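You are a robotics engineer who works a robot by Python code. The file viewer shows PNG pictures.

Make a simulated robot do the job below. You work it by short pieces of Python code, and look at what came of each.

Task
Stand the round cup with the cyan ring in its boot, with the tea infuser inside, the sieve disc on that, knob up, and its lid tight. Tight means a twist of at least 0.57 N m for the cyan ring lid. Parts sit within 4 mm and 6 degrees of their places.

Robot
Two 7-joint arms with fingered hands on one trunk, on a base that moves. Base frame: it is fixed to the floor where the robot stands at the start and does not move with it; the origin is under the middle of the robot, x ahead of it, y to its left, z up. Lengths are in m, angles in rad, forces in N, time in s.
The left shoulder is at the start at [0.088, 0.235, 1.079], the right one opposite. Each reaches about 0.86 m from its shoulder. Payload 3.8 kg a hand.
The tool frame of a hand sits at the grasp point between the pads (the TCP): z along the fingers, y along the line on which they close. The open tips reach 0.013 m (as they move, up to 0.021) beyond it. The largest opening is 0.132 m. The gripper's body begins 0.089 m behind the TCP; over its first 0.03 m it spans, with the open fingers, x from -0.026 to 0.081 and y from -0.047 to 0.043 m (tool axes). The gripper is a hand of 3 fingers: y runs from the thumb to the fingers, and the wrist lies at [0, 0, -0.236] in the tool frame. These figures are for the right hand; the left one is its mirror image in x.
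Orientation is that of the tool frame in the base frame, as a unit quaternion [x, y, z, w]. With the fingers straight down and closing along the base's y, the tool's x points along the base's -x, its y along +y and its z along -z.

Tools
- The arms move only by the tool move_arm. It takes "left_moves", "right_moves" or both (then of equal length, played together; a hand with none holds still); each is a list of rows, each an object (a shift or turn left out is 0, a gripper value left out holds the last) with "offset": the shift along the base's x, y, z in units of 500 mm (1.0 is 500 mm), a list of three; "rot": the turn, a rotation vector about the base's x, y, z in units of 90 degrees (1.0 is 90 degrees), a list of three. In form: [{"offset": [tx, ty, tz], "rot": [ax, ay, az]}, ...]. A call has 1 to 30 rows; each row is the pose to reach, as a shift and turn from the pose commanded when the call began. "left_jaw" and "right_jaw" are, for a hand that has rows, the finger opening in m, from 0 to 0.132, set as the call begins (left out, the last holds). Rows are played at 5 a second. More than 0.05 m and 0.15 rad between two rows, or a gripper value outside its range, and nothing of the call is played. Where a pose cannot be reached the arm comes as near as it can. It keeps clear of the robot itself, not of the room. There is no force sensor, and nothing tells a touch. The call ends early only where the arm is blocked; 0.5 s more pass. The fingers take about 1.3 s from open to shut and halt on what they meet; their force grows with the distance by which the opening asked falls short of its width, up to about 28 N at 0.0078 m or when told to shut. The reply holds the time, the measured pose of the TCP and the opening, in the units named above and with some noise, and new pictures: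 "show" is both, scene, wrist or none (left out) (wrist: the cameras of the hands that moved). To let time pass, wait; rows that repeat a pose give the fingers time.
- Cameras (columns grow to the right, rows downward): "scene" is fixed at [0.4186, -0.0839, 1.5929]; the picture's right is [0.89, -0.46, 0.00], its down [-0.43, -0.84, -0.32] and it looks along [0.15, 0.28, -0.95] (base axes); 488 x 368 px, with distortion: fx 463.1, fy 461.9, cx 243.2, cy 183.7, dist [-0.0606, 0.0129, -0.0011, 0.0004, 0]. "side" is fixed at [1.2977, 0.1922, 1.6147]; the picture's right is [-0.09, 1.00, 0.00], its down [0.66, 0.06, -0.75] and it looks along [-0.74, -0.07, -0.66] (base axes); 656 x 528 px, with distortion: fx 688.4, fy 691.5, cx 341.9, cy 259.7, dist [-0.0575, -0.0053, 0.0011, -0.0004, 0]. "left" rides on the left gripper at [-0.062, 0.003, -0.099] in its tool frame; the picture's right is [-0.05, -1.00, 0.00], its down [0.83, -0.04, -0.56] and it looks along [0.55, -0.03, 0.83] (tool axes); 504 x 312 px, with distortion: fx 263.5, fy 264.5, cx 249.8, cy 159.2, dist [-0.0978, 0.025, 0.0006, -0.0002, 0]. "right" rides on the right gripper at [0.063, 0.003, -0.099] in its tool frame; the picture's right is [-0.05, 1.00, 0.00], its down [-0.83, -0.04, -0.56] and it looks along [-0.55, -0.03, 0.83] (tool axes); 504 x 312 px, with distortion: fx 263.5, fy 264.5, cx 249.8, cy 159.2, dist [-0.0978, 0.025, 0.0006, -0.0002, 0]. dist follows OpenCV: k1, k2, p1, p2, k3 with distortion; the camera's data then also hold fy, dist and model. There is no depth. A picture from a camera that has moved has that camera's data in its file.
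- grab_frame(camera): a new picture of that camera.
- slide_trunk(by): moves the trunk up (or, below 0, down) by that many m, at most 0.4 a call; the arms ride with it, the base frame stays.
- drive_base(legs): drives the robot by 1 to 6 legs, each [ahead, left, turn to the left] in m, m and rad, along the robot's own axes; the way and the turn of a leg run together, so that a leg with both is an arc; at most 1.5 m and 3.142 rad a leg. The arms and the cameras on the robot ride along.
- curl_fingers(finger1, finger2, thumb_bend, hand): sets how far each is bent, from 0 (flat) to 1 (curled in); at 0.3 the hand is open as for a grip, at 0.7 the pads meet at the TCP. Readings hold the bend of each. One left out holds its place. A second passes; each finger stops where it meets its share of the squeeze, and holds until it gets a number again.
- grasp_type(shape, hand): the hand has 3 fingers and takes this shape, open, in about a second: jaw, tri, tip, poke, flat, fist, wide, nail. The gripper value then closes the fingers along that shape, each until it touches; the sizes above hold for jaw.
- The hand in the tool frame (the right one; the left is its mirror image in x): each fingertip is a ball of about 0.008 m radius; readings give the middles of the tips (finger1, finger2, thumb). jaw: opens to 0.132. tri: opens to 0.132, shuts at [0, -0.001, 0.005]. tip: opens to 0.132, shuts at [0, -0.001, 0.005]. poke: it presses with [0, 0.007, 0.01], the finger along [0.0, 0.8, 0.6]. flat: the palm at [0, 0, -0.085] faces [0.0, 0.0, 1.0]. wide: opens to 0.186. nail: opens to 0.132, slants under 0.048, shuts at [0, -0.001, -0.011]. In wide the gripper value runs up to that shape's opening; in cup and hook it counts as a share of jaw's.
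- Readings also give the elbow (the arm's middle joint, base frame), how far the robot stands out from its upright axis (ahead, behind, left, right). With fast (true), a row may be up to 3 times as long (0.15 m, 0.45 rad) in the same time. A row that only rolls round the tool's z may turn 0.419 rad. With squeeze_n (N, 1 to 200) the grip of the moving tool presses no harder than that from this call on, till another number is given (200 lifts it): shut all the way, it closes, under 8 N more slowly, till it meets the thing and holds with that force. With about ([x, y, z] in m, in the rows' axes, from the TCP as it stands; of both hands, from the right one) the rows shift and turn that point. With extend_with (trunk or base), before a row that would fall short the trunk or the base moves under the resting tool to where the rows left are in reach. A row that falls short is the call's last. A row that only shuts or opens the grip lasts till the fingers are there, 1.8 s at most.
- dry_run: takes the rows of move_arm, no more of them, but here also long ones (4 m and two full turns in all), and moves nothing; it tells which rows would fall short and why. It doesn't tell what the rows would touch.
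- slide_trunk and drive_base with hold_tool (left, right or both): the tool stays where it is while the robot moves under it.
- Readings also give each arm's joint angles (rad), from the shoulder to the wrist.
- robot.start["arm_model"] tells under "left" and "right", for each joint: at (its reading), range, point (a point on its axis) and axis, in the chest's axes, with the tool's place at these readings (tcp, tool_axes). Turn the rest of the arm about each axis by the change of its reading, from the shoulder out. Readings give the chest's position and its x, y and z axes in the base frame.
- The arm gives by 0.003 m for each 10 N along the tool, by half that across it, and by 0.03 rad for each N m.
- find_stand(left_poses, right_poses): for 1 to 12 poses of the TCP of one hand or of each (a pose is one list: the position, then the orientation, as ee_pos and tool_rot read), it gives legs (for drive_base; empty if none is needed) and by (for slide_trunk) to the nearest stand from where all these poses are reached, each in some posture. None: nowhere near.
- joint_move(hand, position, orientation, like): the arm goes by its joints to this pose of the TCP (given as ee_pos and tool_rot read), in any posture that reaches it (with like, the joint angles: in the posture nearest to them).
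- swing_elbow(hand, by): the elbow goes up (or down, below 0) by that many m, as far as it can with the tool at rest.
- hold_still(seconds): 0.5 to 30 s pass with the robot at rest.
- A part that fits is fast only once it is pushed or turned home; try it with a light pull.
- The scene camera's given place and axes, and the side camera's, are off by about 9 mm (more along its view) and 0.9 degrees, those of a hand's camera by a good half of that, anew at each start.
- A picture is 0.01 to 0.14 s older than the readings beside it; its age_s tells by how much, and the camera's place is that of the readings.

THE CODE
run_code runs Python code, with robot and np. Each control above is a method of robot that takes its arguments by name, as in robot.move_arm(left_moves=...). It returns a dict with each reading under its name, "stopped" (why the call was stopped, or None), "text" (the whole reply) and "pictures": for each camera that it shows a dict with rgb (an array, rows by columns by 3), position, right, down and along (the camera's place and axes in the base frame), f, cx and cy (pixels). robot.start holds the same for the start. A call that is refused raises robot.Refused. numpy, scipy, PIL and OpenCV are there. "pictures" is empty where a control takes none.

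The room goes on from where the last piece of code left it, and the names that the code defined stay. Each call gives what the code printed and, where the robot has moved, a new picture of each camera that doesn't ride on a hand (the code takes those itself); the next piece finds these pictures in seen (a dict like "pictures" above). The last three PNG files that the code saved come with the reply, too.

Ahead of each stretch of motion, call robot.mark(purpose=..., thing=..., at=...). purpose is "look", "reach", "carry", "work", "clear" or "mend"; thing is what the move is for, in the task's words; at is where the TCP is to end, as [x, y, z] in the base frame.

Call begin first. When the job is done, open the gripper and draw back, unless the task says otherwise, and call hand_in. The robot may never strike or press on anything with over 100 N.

Request:
begin()

```text
The code runs in /workdir/runs/start0.
t: 0.0
left_ee_pos: [0.5396, 0.2791, 1.0047]
left_tool_rot: [0.0, 1.0, 0.0, 0.0]
left_finger_gap: 0.1316
left_shape: jaw
left_bend: [0.3, 0.3, 0.3]
left_fingertips: [[-0.0123, 0.0741, 0.0042], [0.0118, 0.074, 0.0052], [-0.0004, -0.0747, 0.0042]]
left_joint angles: [1.848, 1.244, -0.841, 1.557, -1.471, 1.976, -0.791]
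left_elbow: [0.3244, 0.4518, 1.1226]
right_ee_pos: [0.364, -0.0798, 1.0315]
right_tool_rot: [0.001, 1.0, 0.001, 0.0]
right_finger_gap: 0.132
right_shape: jaw
right_bend: [0.3, 0.3, 0.3]
right_fingertips: [[0.0118, 0.0744, 0.0053], [-0.0124, 0.0737, 0.0051], [0.0002, -0.0745, 0.0035]]
right_joint angles: [2.082, 0.935, -0.85, 2.077, 2.0, -1.918, 0.155]
right_elbow: [0.3781, -0.3534, 1.1557]
trunk travel left (down, up): [-0.375, 0.107]
robot x, y, heading: [0.0004, -0.0004, -0.001]
stands out: [0.628, 0.28, 0.525, 0.425]
chest position: [0.0398, 0.0006, 1.0745]
chest axes: [[0.8929, 0.0, -0.4503], [0.0, 1.0, 0.0], [0.4503, 0.0, 0.8929]]
at 0 s; pictures: scene, side
```

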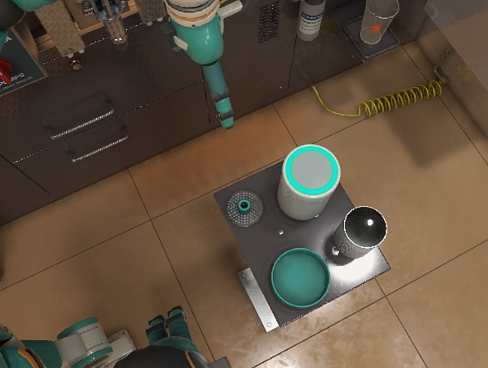

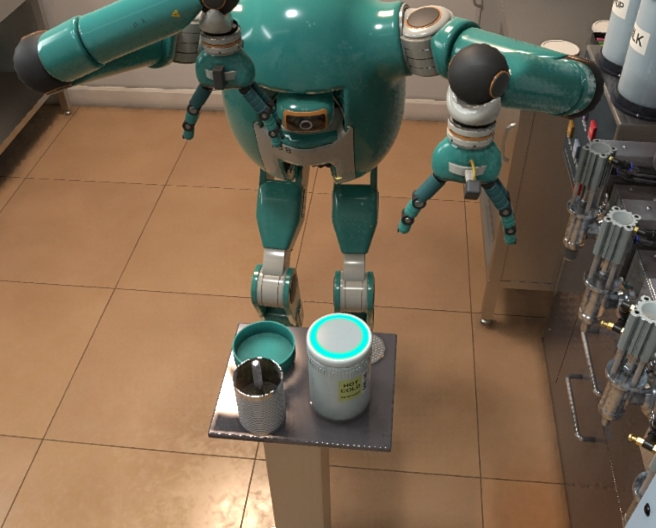

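```python
import numpy as np, cv2
from PIL import Image
print(robot.start.keys())
for k,v in robot.start.items():
    if k not in('pictures','text'): print(k, v)
P=robot.start['pictures']
for k,v in P.items(): print(k,{a:b for a,b in v.items() if a!='rgb'})
def save(name,rgb,box=None,s=3):
    im=Image.fromarray(rgb)
    if box: im=im.crop(box)
    im=im.resize((int(im.width*s),int(im.height*s)),Image.BICUBIC); im.save(name)
save('a.png',P['scene']['rgb'],(200,130,400,340),5)
save('b.png',P['side']['rgb'],(200,300,410,460),5)
```

```text
dict_keys(['stopped', 'text', 't', 'left_ee_pos', 'left_tool_rot', 'left_finger_gap', 'left_shape', 'left_bend', 'left_fingertips', 'left_joint angles', 'left_elbow', 'right_ee_pos', 'right_tool_rot', 'right_finger_gap', 'right_shape', 'right_bend', 'right_fingertips', 'right_joint angles', 'right_elbow', 'trunk travel left (down, up)', 'robot x, y, heading', 'stands out', 'chest position', 'chest axes', 'pictures', 'arm_model'])
stopped None
t 0.0
left_ee_pos [0.5396, 0.2791, 1.0047]
left_tool_rot [0.0, 1.0, 0.0, 0.0]
left_finger_gap 0.1316
left_shape jaw
left_bend [0.3, 0.3, 0.3]
left_fingertips [[-0.0123, 0.0741, 0.0042], [0.0118, 0.074, 0.0052], [-0.0004, -0.0747, 0.0042]]
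left_joint angles [1.848, 1.244, -0.841, 1.557, -1.471, 1.976, -0.791]
left_elbow [0.3244, 0.4518, 1.1226]
right_ee_pos [0.364, -0.0798, 1.0315]
right_tool_rot [0.001, 1.0, 0.001, 0.0]
right_finger_gap 0.132
right_shape jaw
right_bend [0.3, 0.3, 0.3]
right_fingertips [[0.0118, 0.0744, 0.0053], [-0.0124, 0.0737, 0.0051], [0.0002, -0.0745, 0.0035]]
right_joint angles [2.082, 0.935, -0.85, 2.077, 2.0, -1.918, 0.155]
right_elbow [0.3781, -0.3534, 1.1557]
trunk travel left (down, up) [-0.375, 0.107]
robot x, y, heading [0.0004, -0.0004, -0.001]
stands out [0.628, 0.28, 0.525, 0.425]
chest position [0.0398, 0.0006, 1.0745]
chest axes [[0.8929, 0.0, -0.4503], [0.0, 1.0, 0.0], [0.4503, 0.0, 0.8929]]
arm_model {'left': {'at': [1.84848, 1.24459, -0.8416, 1.55701, -1.47079, 1.97624, -0.79116], 'range': [[-1.15192, 2.96706], [-0.40143, 2.56563], [-2.56563, 2.56563], [0.03491, 2.51327], [-2.86234, 2.86234], [-2.00713, 2.00713], [-3.00197, 3.00197]], 'point': [[0.02, 0.1739, 0.0], [0.0396, 0.2352, 0.0248], [0.0941, 0.3055, 0.0628], [0.2331, 0.4501, 0.1705], [0.2883, 0.4103, 0.2434], [0.3705, 0.2797, 0.3743], [0.3952, 0.2797, 0.3252]], 'axis': [[0.0, -0.9553, -0.2955], [-0.2742, -0.2842, 0.9187], [-0.5636, -0.7266, -0.3929], [0.7236, -0.2049, -0.6591], [-0.4061, 0.6458, -0.6466], [0.6275, 0.7114, 0.3164], [-0.4503, 0.0001, 0.8929]], 'slides': [False, False, False, False, False, False, False], 'tcp': [0.4769, 0.2796, 0.1632], 'tool_axes': [[-0.8929, -0.0004, -0.4503], [-0.0003, 1.0, -0.0003], [0.4503, -0.0001, -0.8929]]}, 'right': {'at': [2.08305, 0.93637, -0.85085, 2.07712, 1.99997, -1.91759, 0.15568], 'range': [[-1.15192, 2.96706], [-0.40143, 2.56563], [-2.56563, 2.56563], [0.03491, 2.51327], [-2.86234, 2.86234], [-2.00713, 2.00713], [-3.00197, 3.00197]], 'point': [[0.02, -0.1739, 0.0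], [0.0378, -0.2339, 0.029], [0.1056, -0.2776, 0.0824], [0.2658, -0.3554, 0.2242], [0.258, -0.2669, 0.2696], [0.2009, -0.0789, 0.3179], [0.2257, -0.0788, 0.2688]], 'axis': [[0.0, -0.9553, 0.2955], [0.4901, -0.2576, -0.8327], [0.701, -0.4512, 0.5522], [-0.71, -0.3697, 0.5993], [-0.2821, 0.9292, 0.239], [0.8822, 0.1533, 0.4453], [0.4505, 0.0007, -0.8928]], 'slides': [False, False, False, False, False, False, False], 'tcp': [0.3074, -0.0787, 0.1069], 'tool_axes': [[-0.8928, 0.0018, -0.4505], [0.0013, 1.0, 0.0014], [0.4505, 0.0007, -0.8928]]}}
scene {'position': array([ 0.4186, -0.0839,  1.5929]), 'right': array([ 0.8898, -0.4563,  0.    ]), 'down': array([-0.4324, -0.8432, -0.3194]), 'along': array([ 0.1457,  0.2842, -0.9476]), 'f': 463.1, 'cx': 243.2, 'cy': 183.7, 'fy': 461.9, 'dist': array([-0.0606,  0.0129, -0.0011,  0.0004,  0.    ]), 'model': 'radial', 'age_s': 0.076}
right {'position': array([ 0.302 , -0.0764,  1.1305]), 'right': array([ 5.240e-02,  9.987e-01, -3.000e-04]), 'down': array([ 0.8307, -0.0435,  0.5549]), 'along': array([ 0.5542, -0.0293, -0.8319]), 'f': 263.5, 'cx': 249.8, 'cy': 159.2, 'fy': 264.5, 'dist': array([-0.0978,  0.025 ,  0.0006, -0.0002,  0.    ]), 'model': 'radial', 'age_s': 0.022}
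left {'position': array([0.6035, 0.2825, 1.1053]), 'right': array([ 0.0526, -0.9986, -0.001 ]), 'down': array([-0.8305, -0.0443,  0.5553]), 'along': array([-0.5546, -0.0284, -0.8316]), 'f': 263.5, 'cx': 249.8, 'cy': 159.2, 'fy': 264.5, 'dist': array([-0.0978,  0.025 ,  0.0006, -0.0002,  0.    ]), 'model': 'radial', 'age_s': 0.042}
side {'position': array([1.2977, 0.1922, 1.6147]), 'right': array([-0.0945,  0.9955,  0.    ]), 'down': array([ 0.6618,  0.0628, -0.747 ]), 'along': array([-0.7437, -0.0706, -0.6648]), 'f': 688.4, 'cx': 341.9, 'cy': 259.7, 'fy': 691.5, 'dist': array([-0.0575, -0.0053,  0.0011, -0.0004,  0.    ]), 'model': 'radial', 'age_s': 0.042}
at 0 s; pictures: a.png, b.png
```

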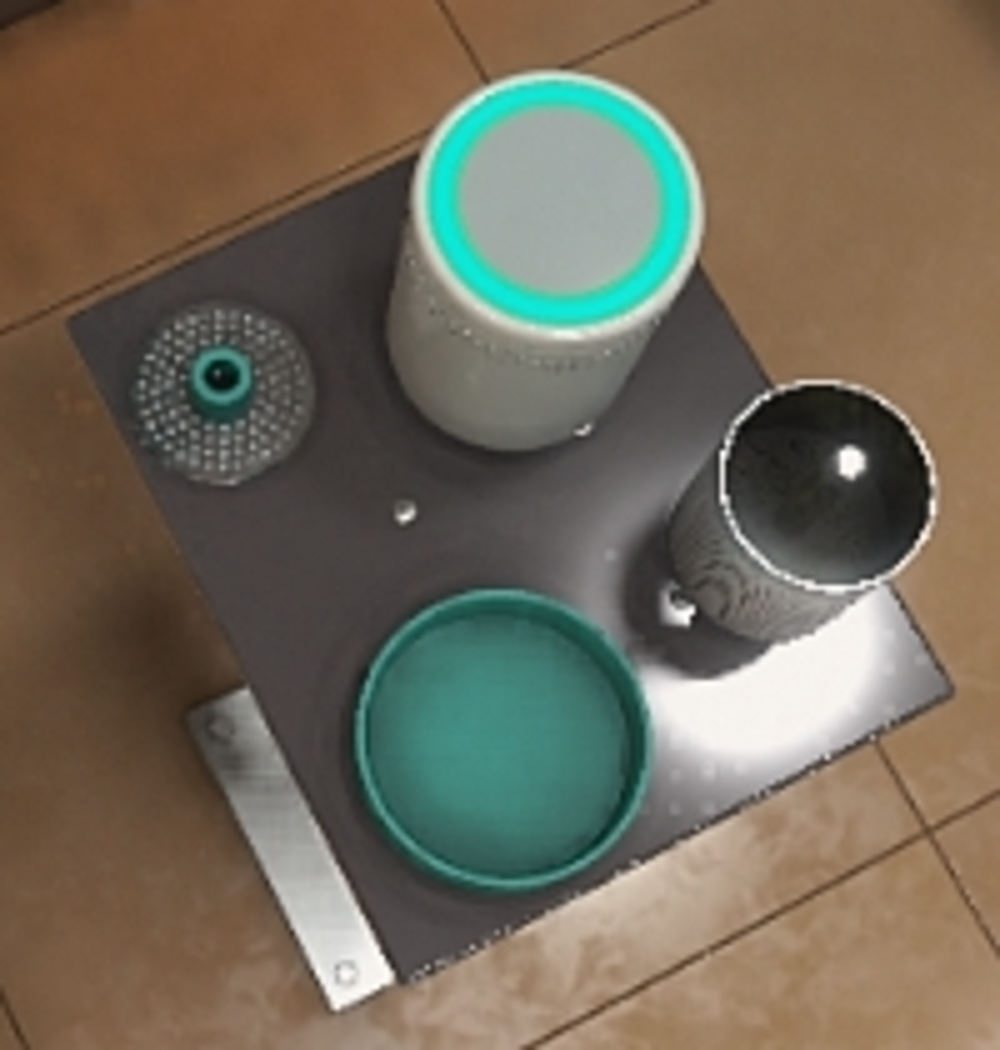

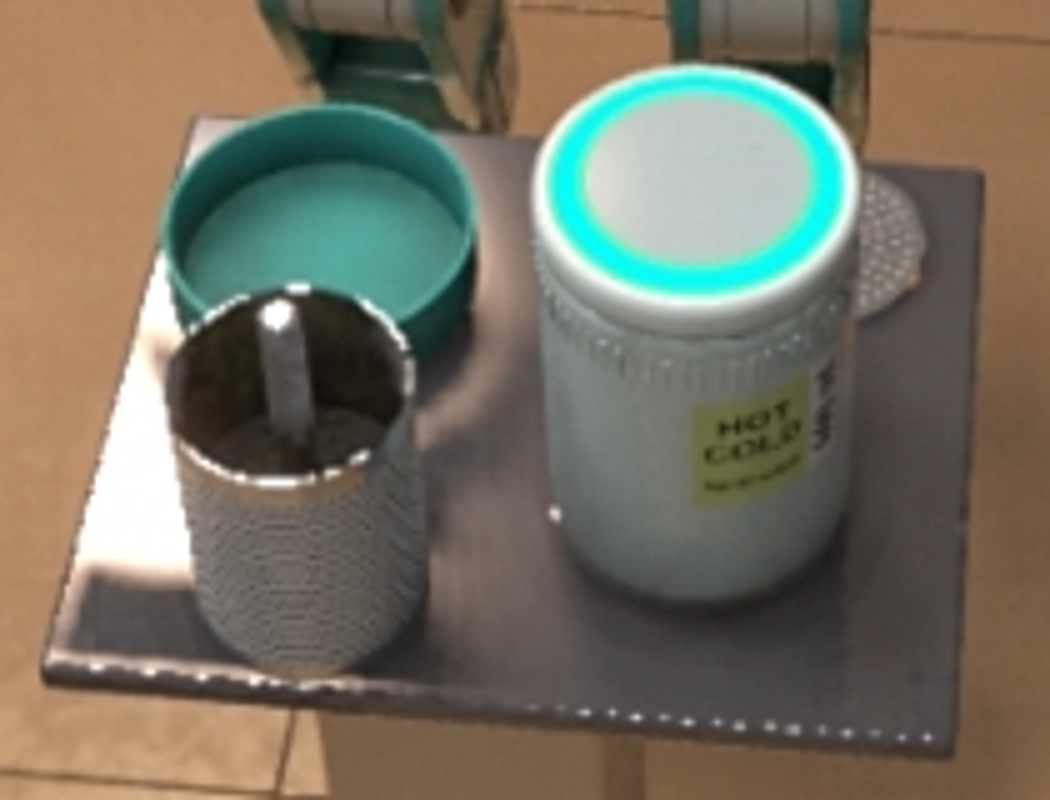

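```python
save('a.png',P['left']['rgb'],None,2.5)
save('b.png',P['right']['rgb'],None,2.5)
```

```text
at 0 s; pictures: a.png, b.png
```

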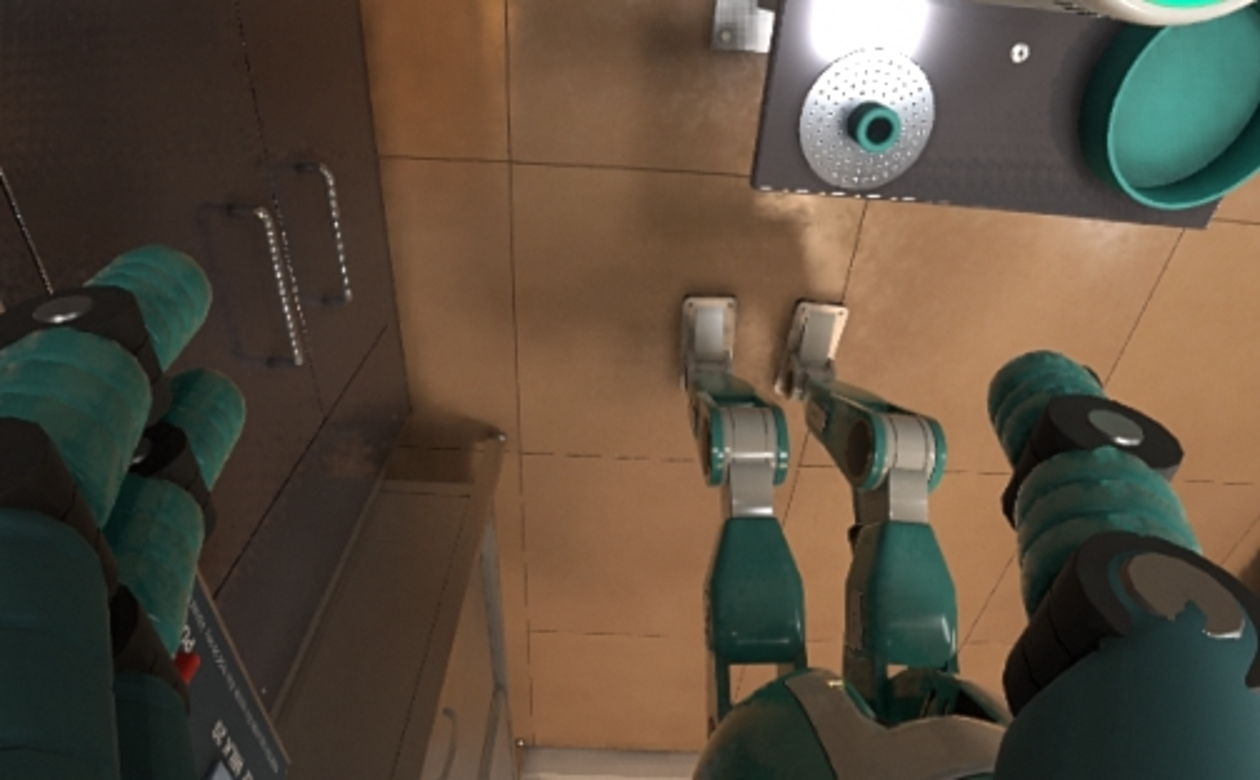

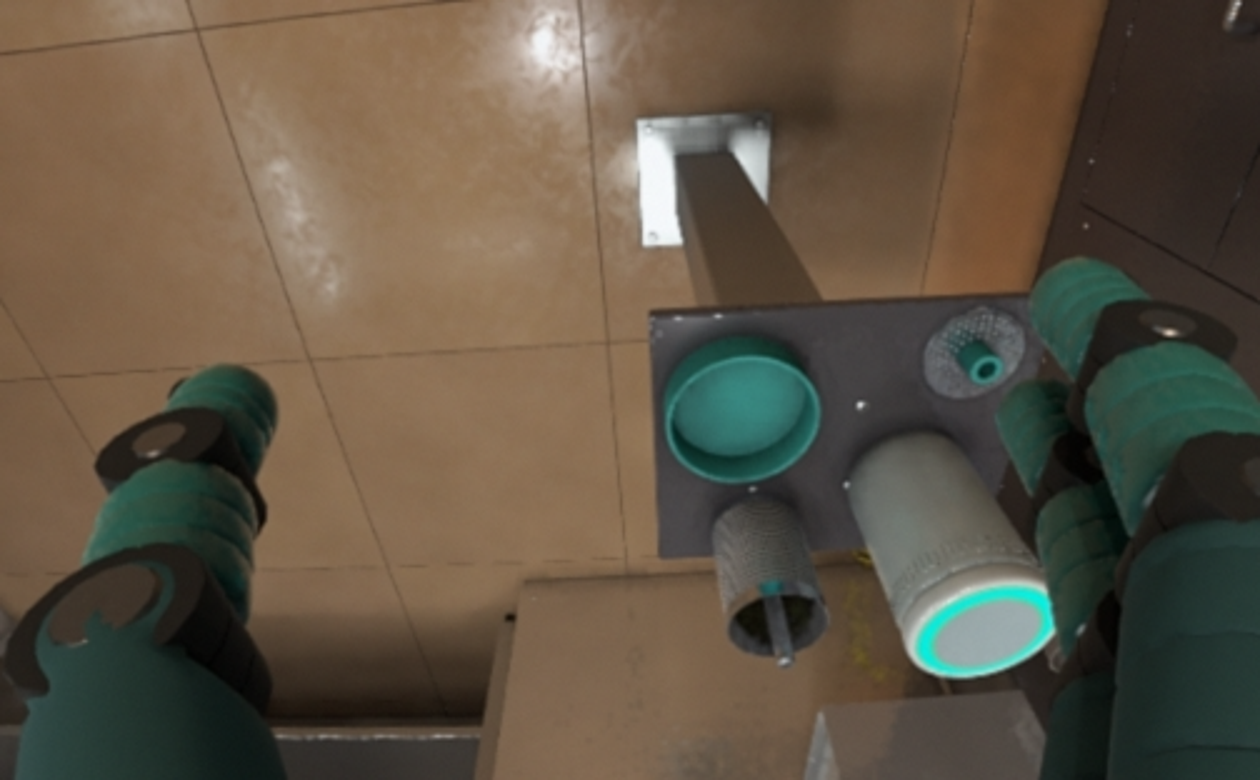

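```python
from scipy.spatial.transform import Rotation as Rot
from scipy.optimize import least_squares
def K(c): return np.array([[c['f'],0,c['cx']],[0,c['fy'],c['cy']],[0,0,1.]])
def Rm(c): return np.array([c['right'],c['down'],c['along']],float)
def proj(c,X):
    X=np.atleast_2d(np.array(X,float)); Y=(X-c['position'])@Rm(c).T
    x=Y[:,0]/Y[:,2]; y=Y[:,1]/Y[:,2]; k1,k2,p1,p2,k3=c['dist']; r2=x*x+y*y
    d=1+k1*r2+k2*r2**2+k3*r2**3
    xd=x*d+2*p1*x*y+p2*(r2+2*x*x); yd=y*d+p1*(r2+2*y*y)+2*p2*x*y
    return np.stack([c['f']*xd+c['cx'],c['fy']*yd+c['cy']],1)
def ray(c,uv):
    p=cv2.undistortPointsIter(np.array([[uv]],float),K(c),np.array(c['dist'],float),None,None,(3,50,1e-9))[0,0]
    d=Rm(c).T@np.array([p[0],p[1],1]); return d/np.linalg.norm(d)
def onz(c,uv,z):
    d=ray(c,uv); return c['position']+d*(z-c['position'][2])/d[2]
def tri(obs):
    A=np.zeros((3,3));b=np.zeros(3)
    for c,uv in obs:
        d=ray(c,uv);M=np.eye(3)-np.outer(d,d);A+=M;b+=M@c['position']
    X=np.linalg.solve(A,b)
    return X,[np.round(proj(c,X)[0]-uv,1) for c,uv in obs]
sc=lambda x,y:(200+x/5-.5,130+y/5-.5)
sd=lambda x,y:(200+x/5-.5,300+y/5-.5)
hh=lambda x,y:(x/2.5-.5,y/2.5-.5)
S,D,L,R=P['scene'],P['side'],P['left'],P['right']
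pts={
'c_nearleft':[(S,sc(68,322)),(D,sd(985,170)),(L,hh(752,188))],
'c_nearright':[(S,sc(402,985)),(D,sd(193,117)),(L,hh(1205,229)),(R,hh(650,312))],
'c_farright':[(S,sc(955,690)),(D,sd(42,668)),(R,hh(659,558))],
'lid':[(S,sc(558,202)),(D,sd(696,180)),(R,hh(985,630))],
'knob':[(S,sc(221,375)),(L,hh(878,130)),(R,hh(986,369))],
'rod':[(S,sc(851,461)),(D,sd(280,312)),(R,hh(786,661))],
'infrim':[(S,sc(828,485)),(D,sd(291,385)),(R,hh(778,622))],
'bootrim':[(S,sc(503,738)),(D,sd(321,222)),(R,hh(742,418))],
'screw':[(S,sc(404,511)),(L,hh(1020,52)),(R,hh(862,405))],
'screw2':[(S,sc(584,430)),(D,sd(555,515)),(R,hh(847,485))],
}
for k,o in pts.items():
    X,e=tri(o); print(k,np.round(X,4),e)
```

```text
c_nearleft [0.4909 0.2001 0.7186] [array([-2.8, -5.9]), array([-6.2,  4.8]), array([1.1, 5.1])]
c_nearright [ 0.4938 -0.0786  0.7329] [array([ -0.8, -10.9]), array([-6.8, -0.3]), array([-3.3,  3.9]), array([-4.9, -2. ])]
c_farright [ 0.7213 -0.0779  0.7368] [array([ -4.3, -10.3]), array([-8.4, -1.7]), array([-3.7, -2.4])]
lid [0.6395 0.1161 0.8841] [array([-3.9, -9.1]), array([-6.3, -1.5]), array([-5.7, -3. ])]
knob [0.5364 0.1448 0.7536] [array([-0.3, -8. ]), array([2.1, 5.1]), array([-7.1, -2. ])]
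rod [0.6846 0.0013 0.8672] [array([ -5. , -10.5]), array([-7.6, -1.7]), array([-5.2, -2.8])]
infrim [0.685  0.0014 0.8354] [array([ -4.9, -10.6]), array([-7.7, -1.6]), array([-5.1, -2.6])]
bootrim [ 0.5601 -0.0185  0.7622] [array([ -3.2, -10.4]), array([-7. , -1.4]), array([-4.5, -3.1])]
screw [0.5777 0.0707 0.7317] [array([ 0.1, -8.3]), array([0.4, 5.8]), array([-6.9, -1.6])]
screw2 [0.6493 0.0714 0.7355] [array([-3.3, -9.4]), array([-6.3, -1.5]), array([-4.9, -2.5])]
at 0 s; pictures: none, as the robot has not moved
```

```python
import time
r=robot.grab_frame(camera='scene'); print(r.keys()); print(r['text'])
def grab(cam,n=4):
    acc=None;pos=[];ax=[]
    for i in range(n):
        r=robot.grab_frame(camera=cam); c=r['pictures'][cam]
        a=c['rgb'].astype(np.float32); acc=a if acc is None else acc+a
        pos.append(c['position']); ax.append(Rm(c))
    c=dict(c); c['img']=acc/n; c['rgb']=np.clip(acc/n+.5,0,255).astype(np.uint8); c['name']=cam
    c['position']=np.mean(pos,0); M=Rot.from_matrix(np.array(ax)).mean().as_matrix()
    c['right'],c['down'],c['along']=M
    c['spread']=np.std(pos,0)
    return c
F0={k:grab(k,6) for k in ('scene','side','left','right')}
for k,c in F0.items(): print(k,c['position'],c['spread'])
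save('a.png',F0['scene']['rgb'],None,2.8)
save('b.png',F0['side']['rgb'],None,2.2)
save('c.png',F0['right']['rgb'],(250,100,440,280),6)
```

```text
dict_keys(['stopped', 'text', 'taken', 'pictures'])
taken
scene [ 0.4186 -0.0839  1.5929] [0.00000000e+00 1.38777878e-17 0.00000000e+00]
side [1.2977 0.1922 1.6147] [0.00000000e+00 0.00000000e+00 2.22044605e-16]
left [0.6035 0.2825 1.1053] [0. 0. 0.]
right [ 0.302  -0.0764  1.1305] [0.00000000e+00 1.38777878e-17 2.22044605e-16]
at 0 s; pictures: a.png, b.png, c.png
```

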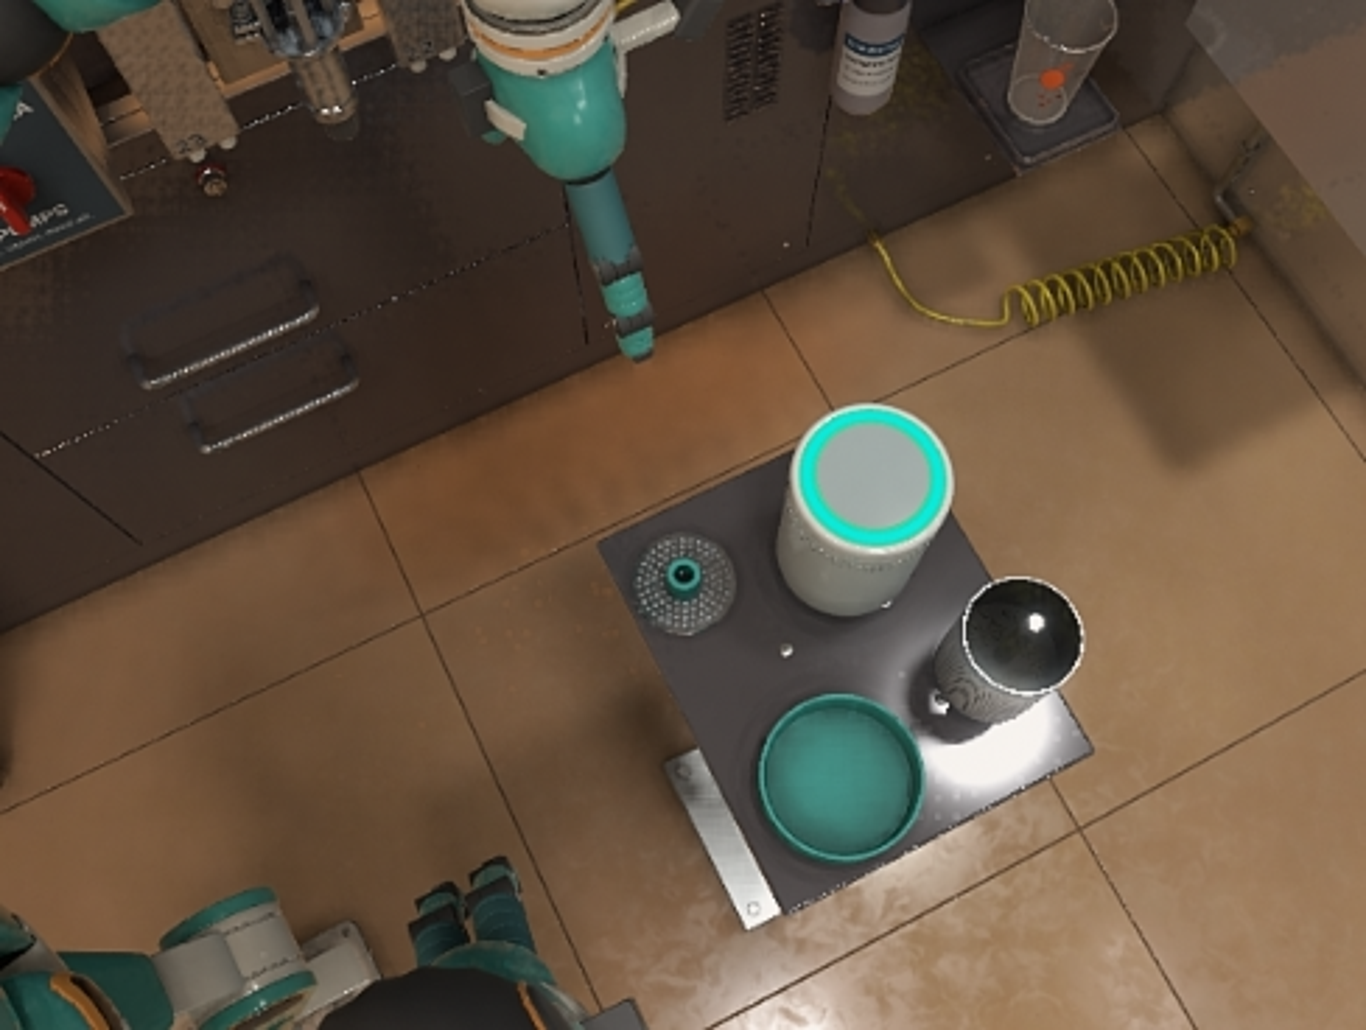

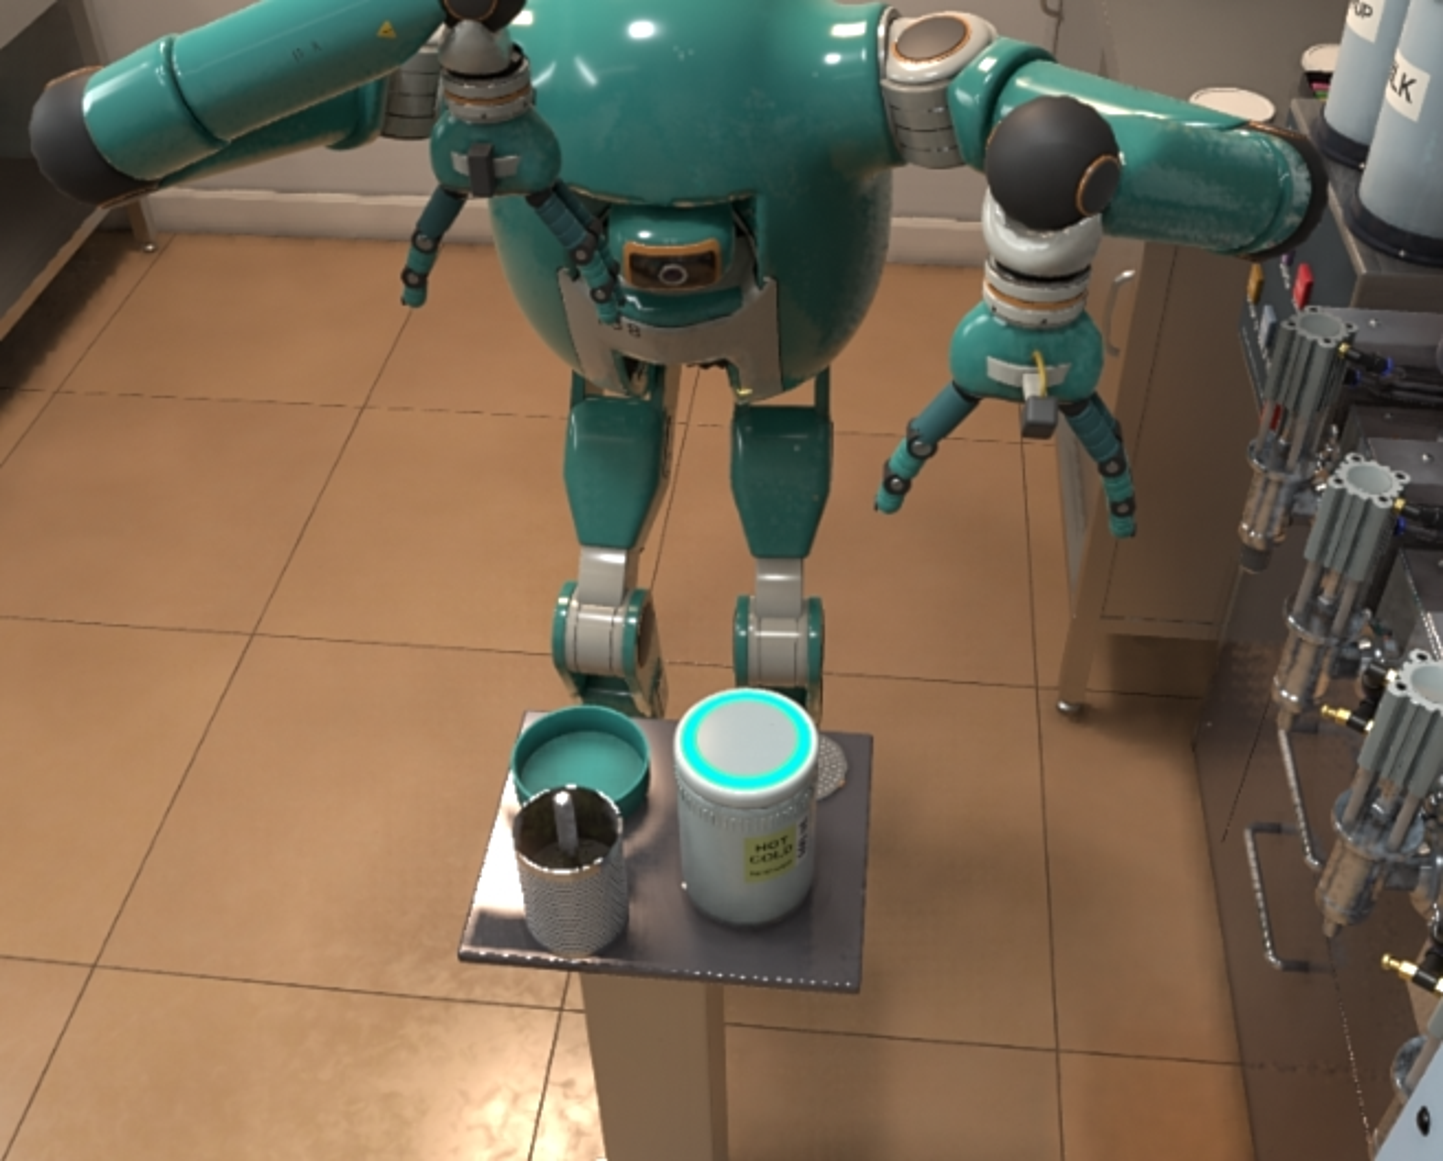

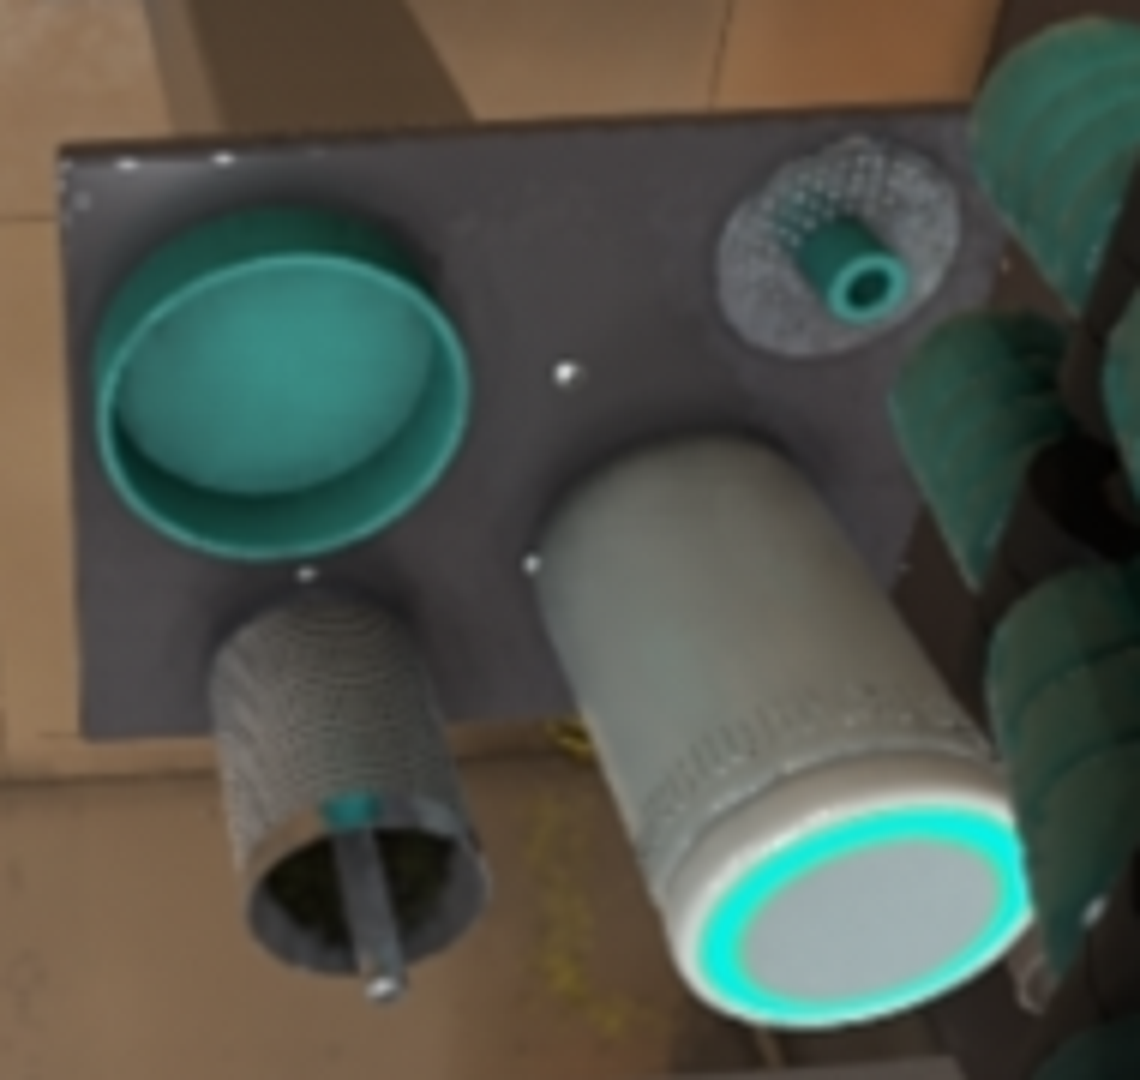

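```python
s1=lambda x,y:(x/2.8-.5,y/2.8-.5)
d1=lambda x,y:(x/2.2-.5,y/2.2-.5)
for n,c,l in (('scene',S,[s1(424,614),s1(1080,828),s1(1232,276)]),('side',D,[d1(365,407),d1(254,634),d1(95,966),d1(1038,686),d1(1058,1050),d1(560,1010),d1(54,393),d1(1024,442)]),
  ('left',L,[hh(511,161),hh(518,454),hh(803,466),hh(862,183)]),('right',R,[hh(196,28),hh(310,358),hh(607,343),hh(47,379),hh(386,567)])):
    for uv in l: print(n,np.round(uv,1),np.round(onz(c,uv,0),3))
print(tri([(S,s1(330,110)),(D,d1(1252,545))]))
print(tri([(S,s1(636,345)),(D,d1(887,503))]))
```

```text
scene [150.9 218.8] [0.312 0.426 0.   ]
scene [385.2 295.2] [ 0.909 -0.181  0.   ]
scene [439.5  98.1] [1.51  0.358 0.   ]
side [165.4 184.5] [-0.895 -0.732  0.   ]
side [115.  287.7] [-0.295 -0.733  0.   ]
side [ 42.7 438.6] [ 0.306 -0.733  0.   ]
side [471.3 311.3] [-0.298  0.465  0.   ]
side [480.4 476.8] [0.306 0.463 0.   ]
side [254.  458.6] [ 0.307 -0.138  0.   ]
side [ 24.  178.1] [-0.888 -1.335  0.   ]
side [465.  200.4] [-0.9    0.468  0.   ]
left [203.9  63.9] [0.326 0.458 0.   ]
left [206.7 181.1] [-0.286  0.468  0.   ]
left [320.7 185.9] [-0.287 -0.151  0.   ]
left [344.3  72.7] [ 0.324 -0.13   0.   ]
right [77.9 10.7] [ 0.32  -0.756  0.   ]
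right [123.5 142.7] [ 0.922 -0.749  0.   ]
right [242.3 136.7] [ 0.922 -0.146  0.   ]
right [ 18.3 151.1] [ 0.937 -1.363  0.   ]
right [153.9 226.3] [ 1.533 -0.751  0.   ]
(array([0.44867807, 0.46793988, 0.90895252]), [array([-1.6, -2. ]), array([-2.3,  1.5])])
(array([0.53048228, 0.19883252, 0.99128603]), [array([-3.9, -4.5]), array([-5.5,  2.3])])
at 0 s; pictures: none, as the robot has not moved
```

```python
from scipy.ndimage import map_coordinates, gaussian_filter1d
par={}; pri={}
def addp(n,v,s=None):
    par[n]=np.array(v,float).reshape(-1)
    if s is not None: pri[n]=(par[n].copy(),np.broadcast_to(np.array(s,float),par[n].shape).copy())
    elif n in pri: del pri[n]
dg=np.pi/180
for k in('scene','side'): addp('cam_'+k,np.zeros(6),[.6*dg]*3+[.006,.006,.009])
for k in('left','right'): addp('cam_'+k,np.zeros(6),[.35*dg]*3+[.0035,.0035,.005])
def cc(c,p=None):
    p=p or par; v=p['cam_'+c['name']]; o=dict(c); M=Rm(c)
    pos=c['position']
    if c.get('pk') in p:   # per-frame pose noise
        w=p[c['pk']]; v=v+w
    o['position']=pos+M.T@v[3:]
    M2=Rot.from_rotvec(v[:3]).as_matrix().T@M
    o['right'],o['down'],o['along']=M2
    return o
OBS={}
def add_pt(key,c,fn,uv,sig=1.):
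    OBS[key]=dict(c=c,fn=lambda p,cam,fn=fn:np.repeat(np.atleast_2d(fn(p)),2,0),uv=np.array([uv,uv],float),n=np.eye(2),sig=sig)
def resid_one(o,p,cache):
    k=id(o['c'])
    if k not in cache: cache[k]=cc(o['c'],p)
    cam=cache[k]
    return ((proj(cam,o['fn'](p,cam))-o['uv'])*o['n']).sum(1)
def solve(free=None,keys=None,verbose=True,loss='soft_l1'):
    free=list(free or par.keys()); keys=list(keys or OBS.keys())
    sz=[len(par[n]) for n in free]; ix=np.cumsum([0]+sz)
    def un(x):
        p=dict(par)
        for i,n in enumerate(free): p[n]=x[ix[i]:ix[i+1]]
        return p
    def f(x):
        p=un(x); cache={}; out=[]
        for k in keys:
            r=resid_one(OBS[k],p,cache)/OBS[k]['sig']
            w=OBS[k].get('w',1.)
            out.append(w*np.sign(r)*np.sqrt(2*(np.sqrt(1+r*r)-1)))
        out+=[(p[n]-pri[n][0])/pri[n][1] for n in free if n in pri]
        return np.concatenate(out)
    x0=np.concatenate([par[n] for n in free])
    s=least_squares(f,x0,x_scale=.01,max_nfev=40)
    p=un(s.x); par.update({n:p[n].copy() for n in free})
    cov=np.linalg.pinv(s.jac.T@s.jac); sd_=np.sqrt(np.diag(cov))
    if verbose:
        for i,n in enumerate(free):
            print(n,np.round(par[n],4),'+-',np.round(sd_[ix[i]:ix[i+1]],4))
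    return s
def rep(keys=None):
    cache={}
    for k in keys or OBS:
        r=resid_one(OBS[k],par,cache); print(k,len(r),'mean %.2f rms %.2f'%(r.mean(),np.sqrt((r**2).mean())))
np.set_printoptions(suppress=True,linewidth=160)
S,D,L,R=[F0[k] for k in('scene','side','left','right')]
addp('grid',[.31,-.14,0,.6],[.1,.1,.02,.01])
def gp(p,i,j):
    x0,y0,a,s=p['grid']; i=np.atleast_1d(i)*s; j=np.atleast_1d(j)*s
    i,j=np.broadcast_arrays(i,j)
    return np.stack([x0+i*np.cos(a)-j*np.sin(a),y0+i*np.sin(a)+j*np.cos(a),0*i],1)
for c,l in ((S,[s1(424,614),s1(1080,828),s1(1232,276)]),(D,[d1(365,407),d1(254,634),d1(95,966),d1(1038,686),d1(1058,1050),d1(560,1010),d1(54,393),d1(1024,442)]),
  (L,[hh(511,161),hh(518,454)]),(R,[hh(196,28),hh(310,358),hh(607,343),hh(47,379),hh(386,567)])):
    for uv in l:
        X=onz(c,uv,0); i=round((X[0]-.31)/.6); j=round((X[1]+.14)/.6)
        add_pt(('g',c['name'],i,j),c,lambda p,i=i,j=j:gp(p,i,j),uv,1.)
nm={id(P[k]):F0[k] for k in F0}
for k,o in pts.items():
    if k.startswith('c_'): continue
    addp('pt_'+k,tri(o)[0])
    for c,uv in o: add_pt(('p',k,nm[id(c)]['name']),nm[id(c)],lambda p,k=k:p['pt_'+k],uv,1.)
def tipw(r,h,i): return np.array(r[h+'_ee_pos'])+Rot.from_quat(r[h+'_tool_rot']).apply(r[h+'_fingertips'][i])
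st=robot.start
solve(); 
def overlay(c,curves=(),points=(),box=None,s=4,name='a.png',corr=True):
    cam=cc(c) if corr else c
    box=box or (0,0,c['rgb'].shape[1],c['rgb'].shape[0])
    im=np.array(Image.fromarray(c['rgb']).crop(box).resize((int((box[2]-box[0])*s),int((box[3]-box[1])*s)),Image.BICUBIC))
    tf=lambda u:(u+.5-np.array(box[:2]))*s-.5
    for X in curves:
        for u in tf(proj(cam,X)):
            if np.all(np.abs(u)<5000): cv2.circle(im,(int(round(u[0])),int(round(u[1]))),1,(255,0,0),-1)
    for X,rad in points:
        u=tf(proj(cam,X))[0]; dd=(np.array(X)-cam['position'])@cam['along']
        cv2.circle(im,(int(round(u[0])),int(round(u[1]))),max(2,int(rad/dd*cam['f']*s)),(255,255,0),1)
    if name: Image.fromarray(im).save(name)
    return im
tips=[(tipw(st,h,i),.008) for h in('left','right') for i in range(3)]
overlay(D,points=tips,box=(170,90,540,260),s=4,name='a.png')
overlay(S,points=tips,box=(130,80,270,368),s=4,name='b.png')
a=overlay(L,points=tips[:3],s=2,name=None);b=overlay(R,points=tips[3:],s=2,name=None)
Image.fromarray(np.vstack([a,b])).save('c.png')
```

```text
cam_scene [ 0.0168 -0.0075 -0.0168  0.0032 -0.0076  0.0072] +- [0.0042 0.004  0.0058 0.0037 0.004  0.006 ]
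cam_side [-0.0027 -0.0023  0.0067 -0.0018 -0.0003 -0.0147] +- [0.0024 0.0033 0.0034 0.004  0.0042 0.0066]
cam_left [-0.0004  0.0021  0.0003 -0.0005  0.0023  0.0068] +- [0.0042 0.0043 0.0054 0.003  0.003  0.0037]
cam_right [ 0.0012 -0.0029  0.0076 -0.0018 -0.0008  0.0023] +- [0.0035 0.0036 0.0039 0.0029 0.0028 0.0037]
grid [ 0.3168 -0.1472 -0.0057  0.6032] +- [0.0048 0.0047 0.0041 0.0022]
pt_lid [0.6462 0.1213 0.8836] +- [0.0033 0.003  0.0031]
pt_knob [0.5382 0.1515 0.7579] +- [0.003 0.003 0.004]
pt_rod [0.6918 0.0059 0.8664] +- [0.0034 0.0029 0.0031]
pt_infrim [0.6923 0.0062 0.8344] +- [0.0034 0.003  0.0031]
pt_bootrim [ 0.5668 -0.0139  0.7608] +- [0.0032 0.003  0.0034]
pt_screw [0.5791 0.0782 0.7362] +- [0.0031 0.0031 0.0041]
pt_screw2 [0.6565 0.0767 0.7336] +- [0.0034 0.0031 0.0034]
at 0 s; pictures: a.png, b.png, c.png
```

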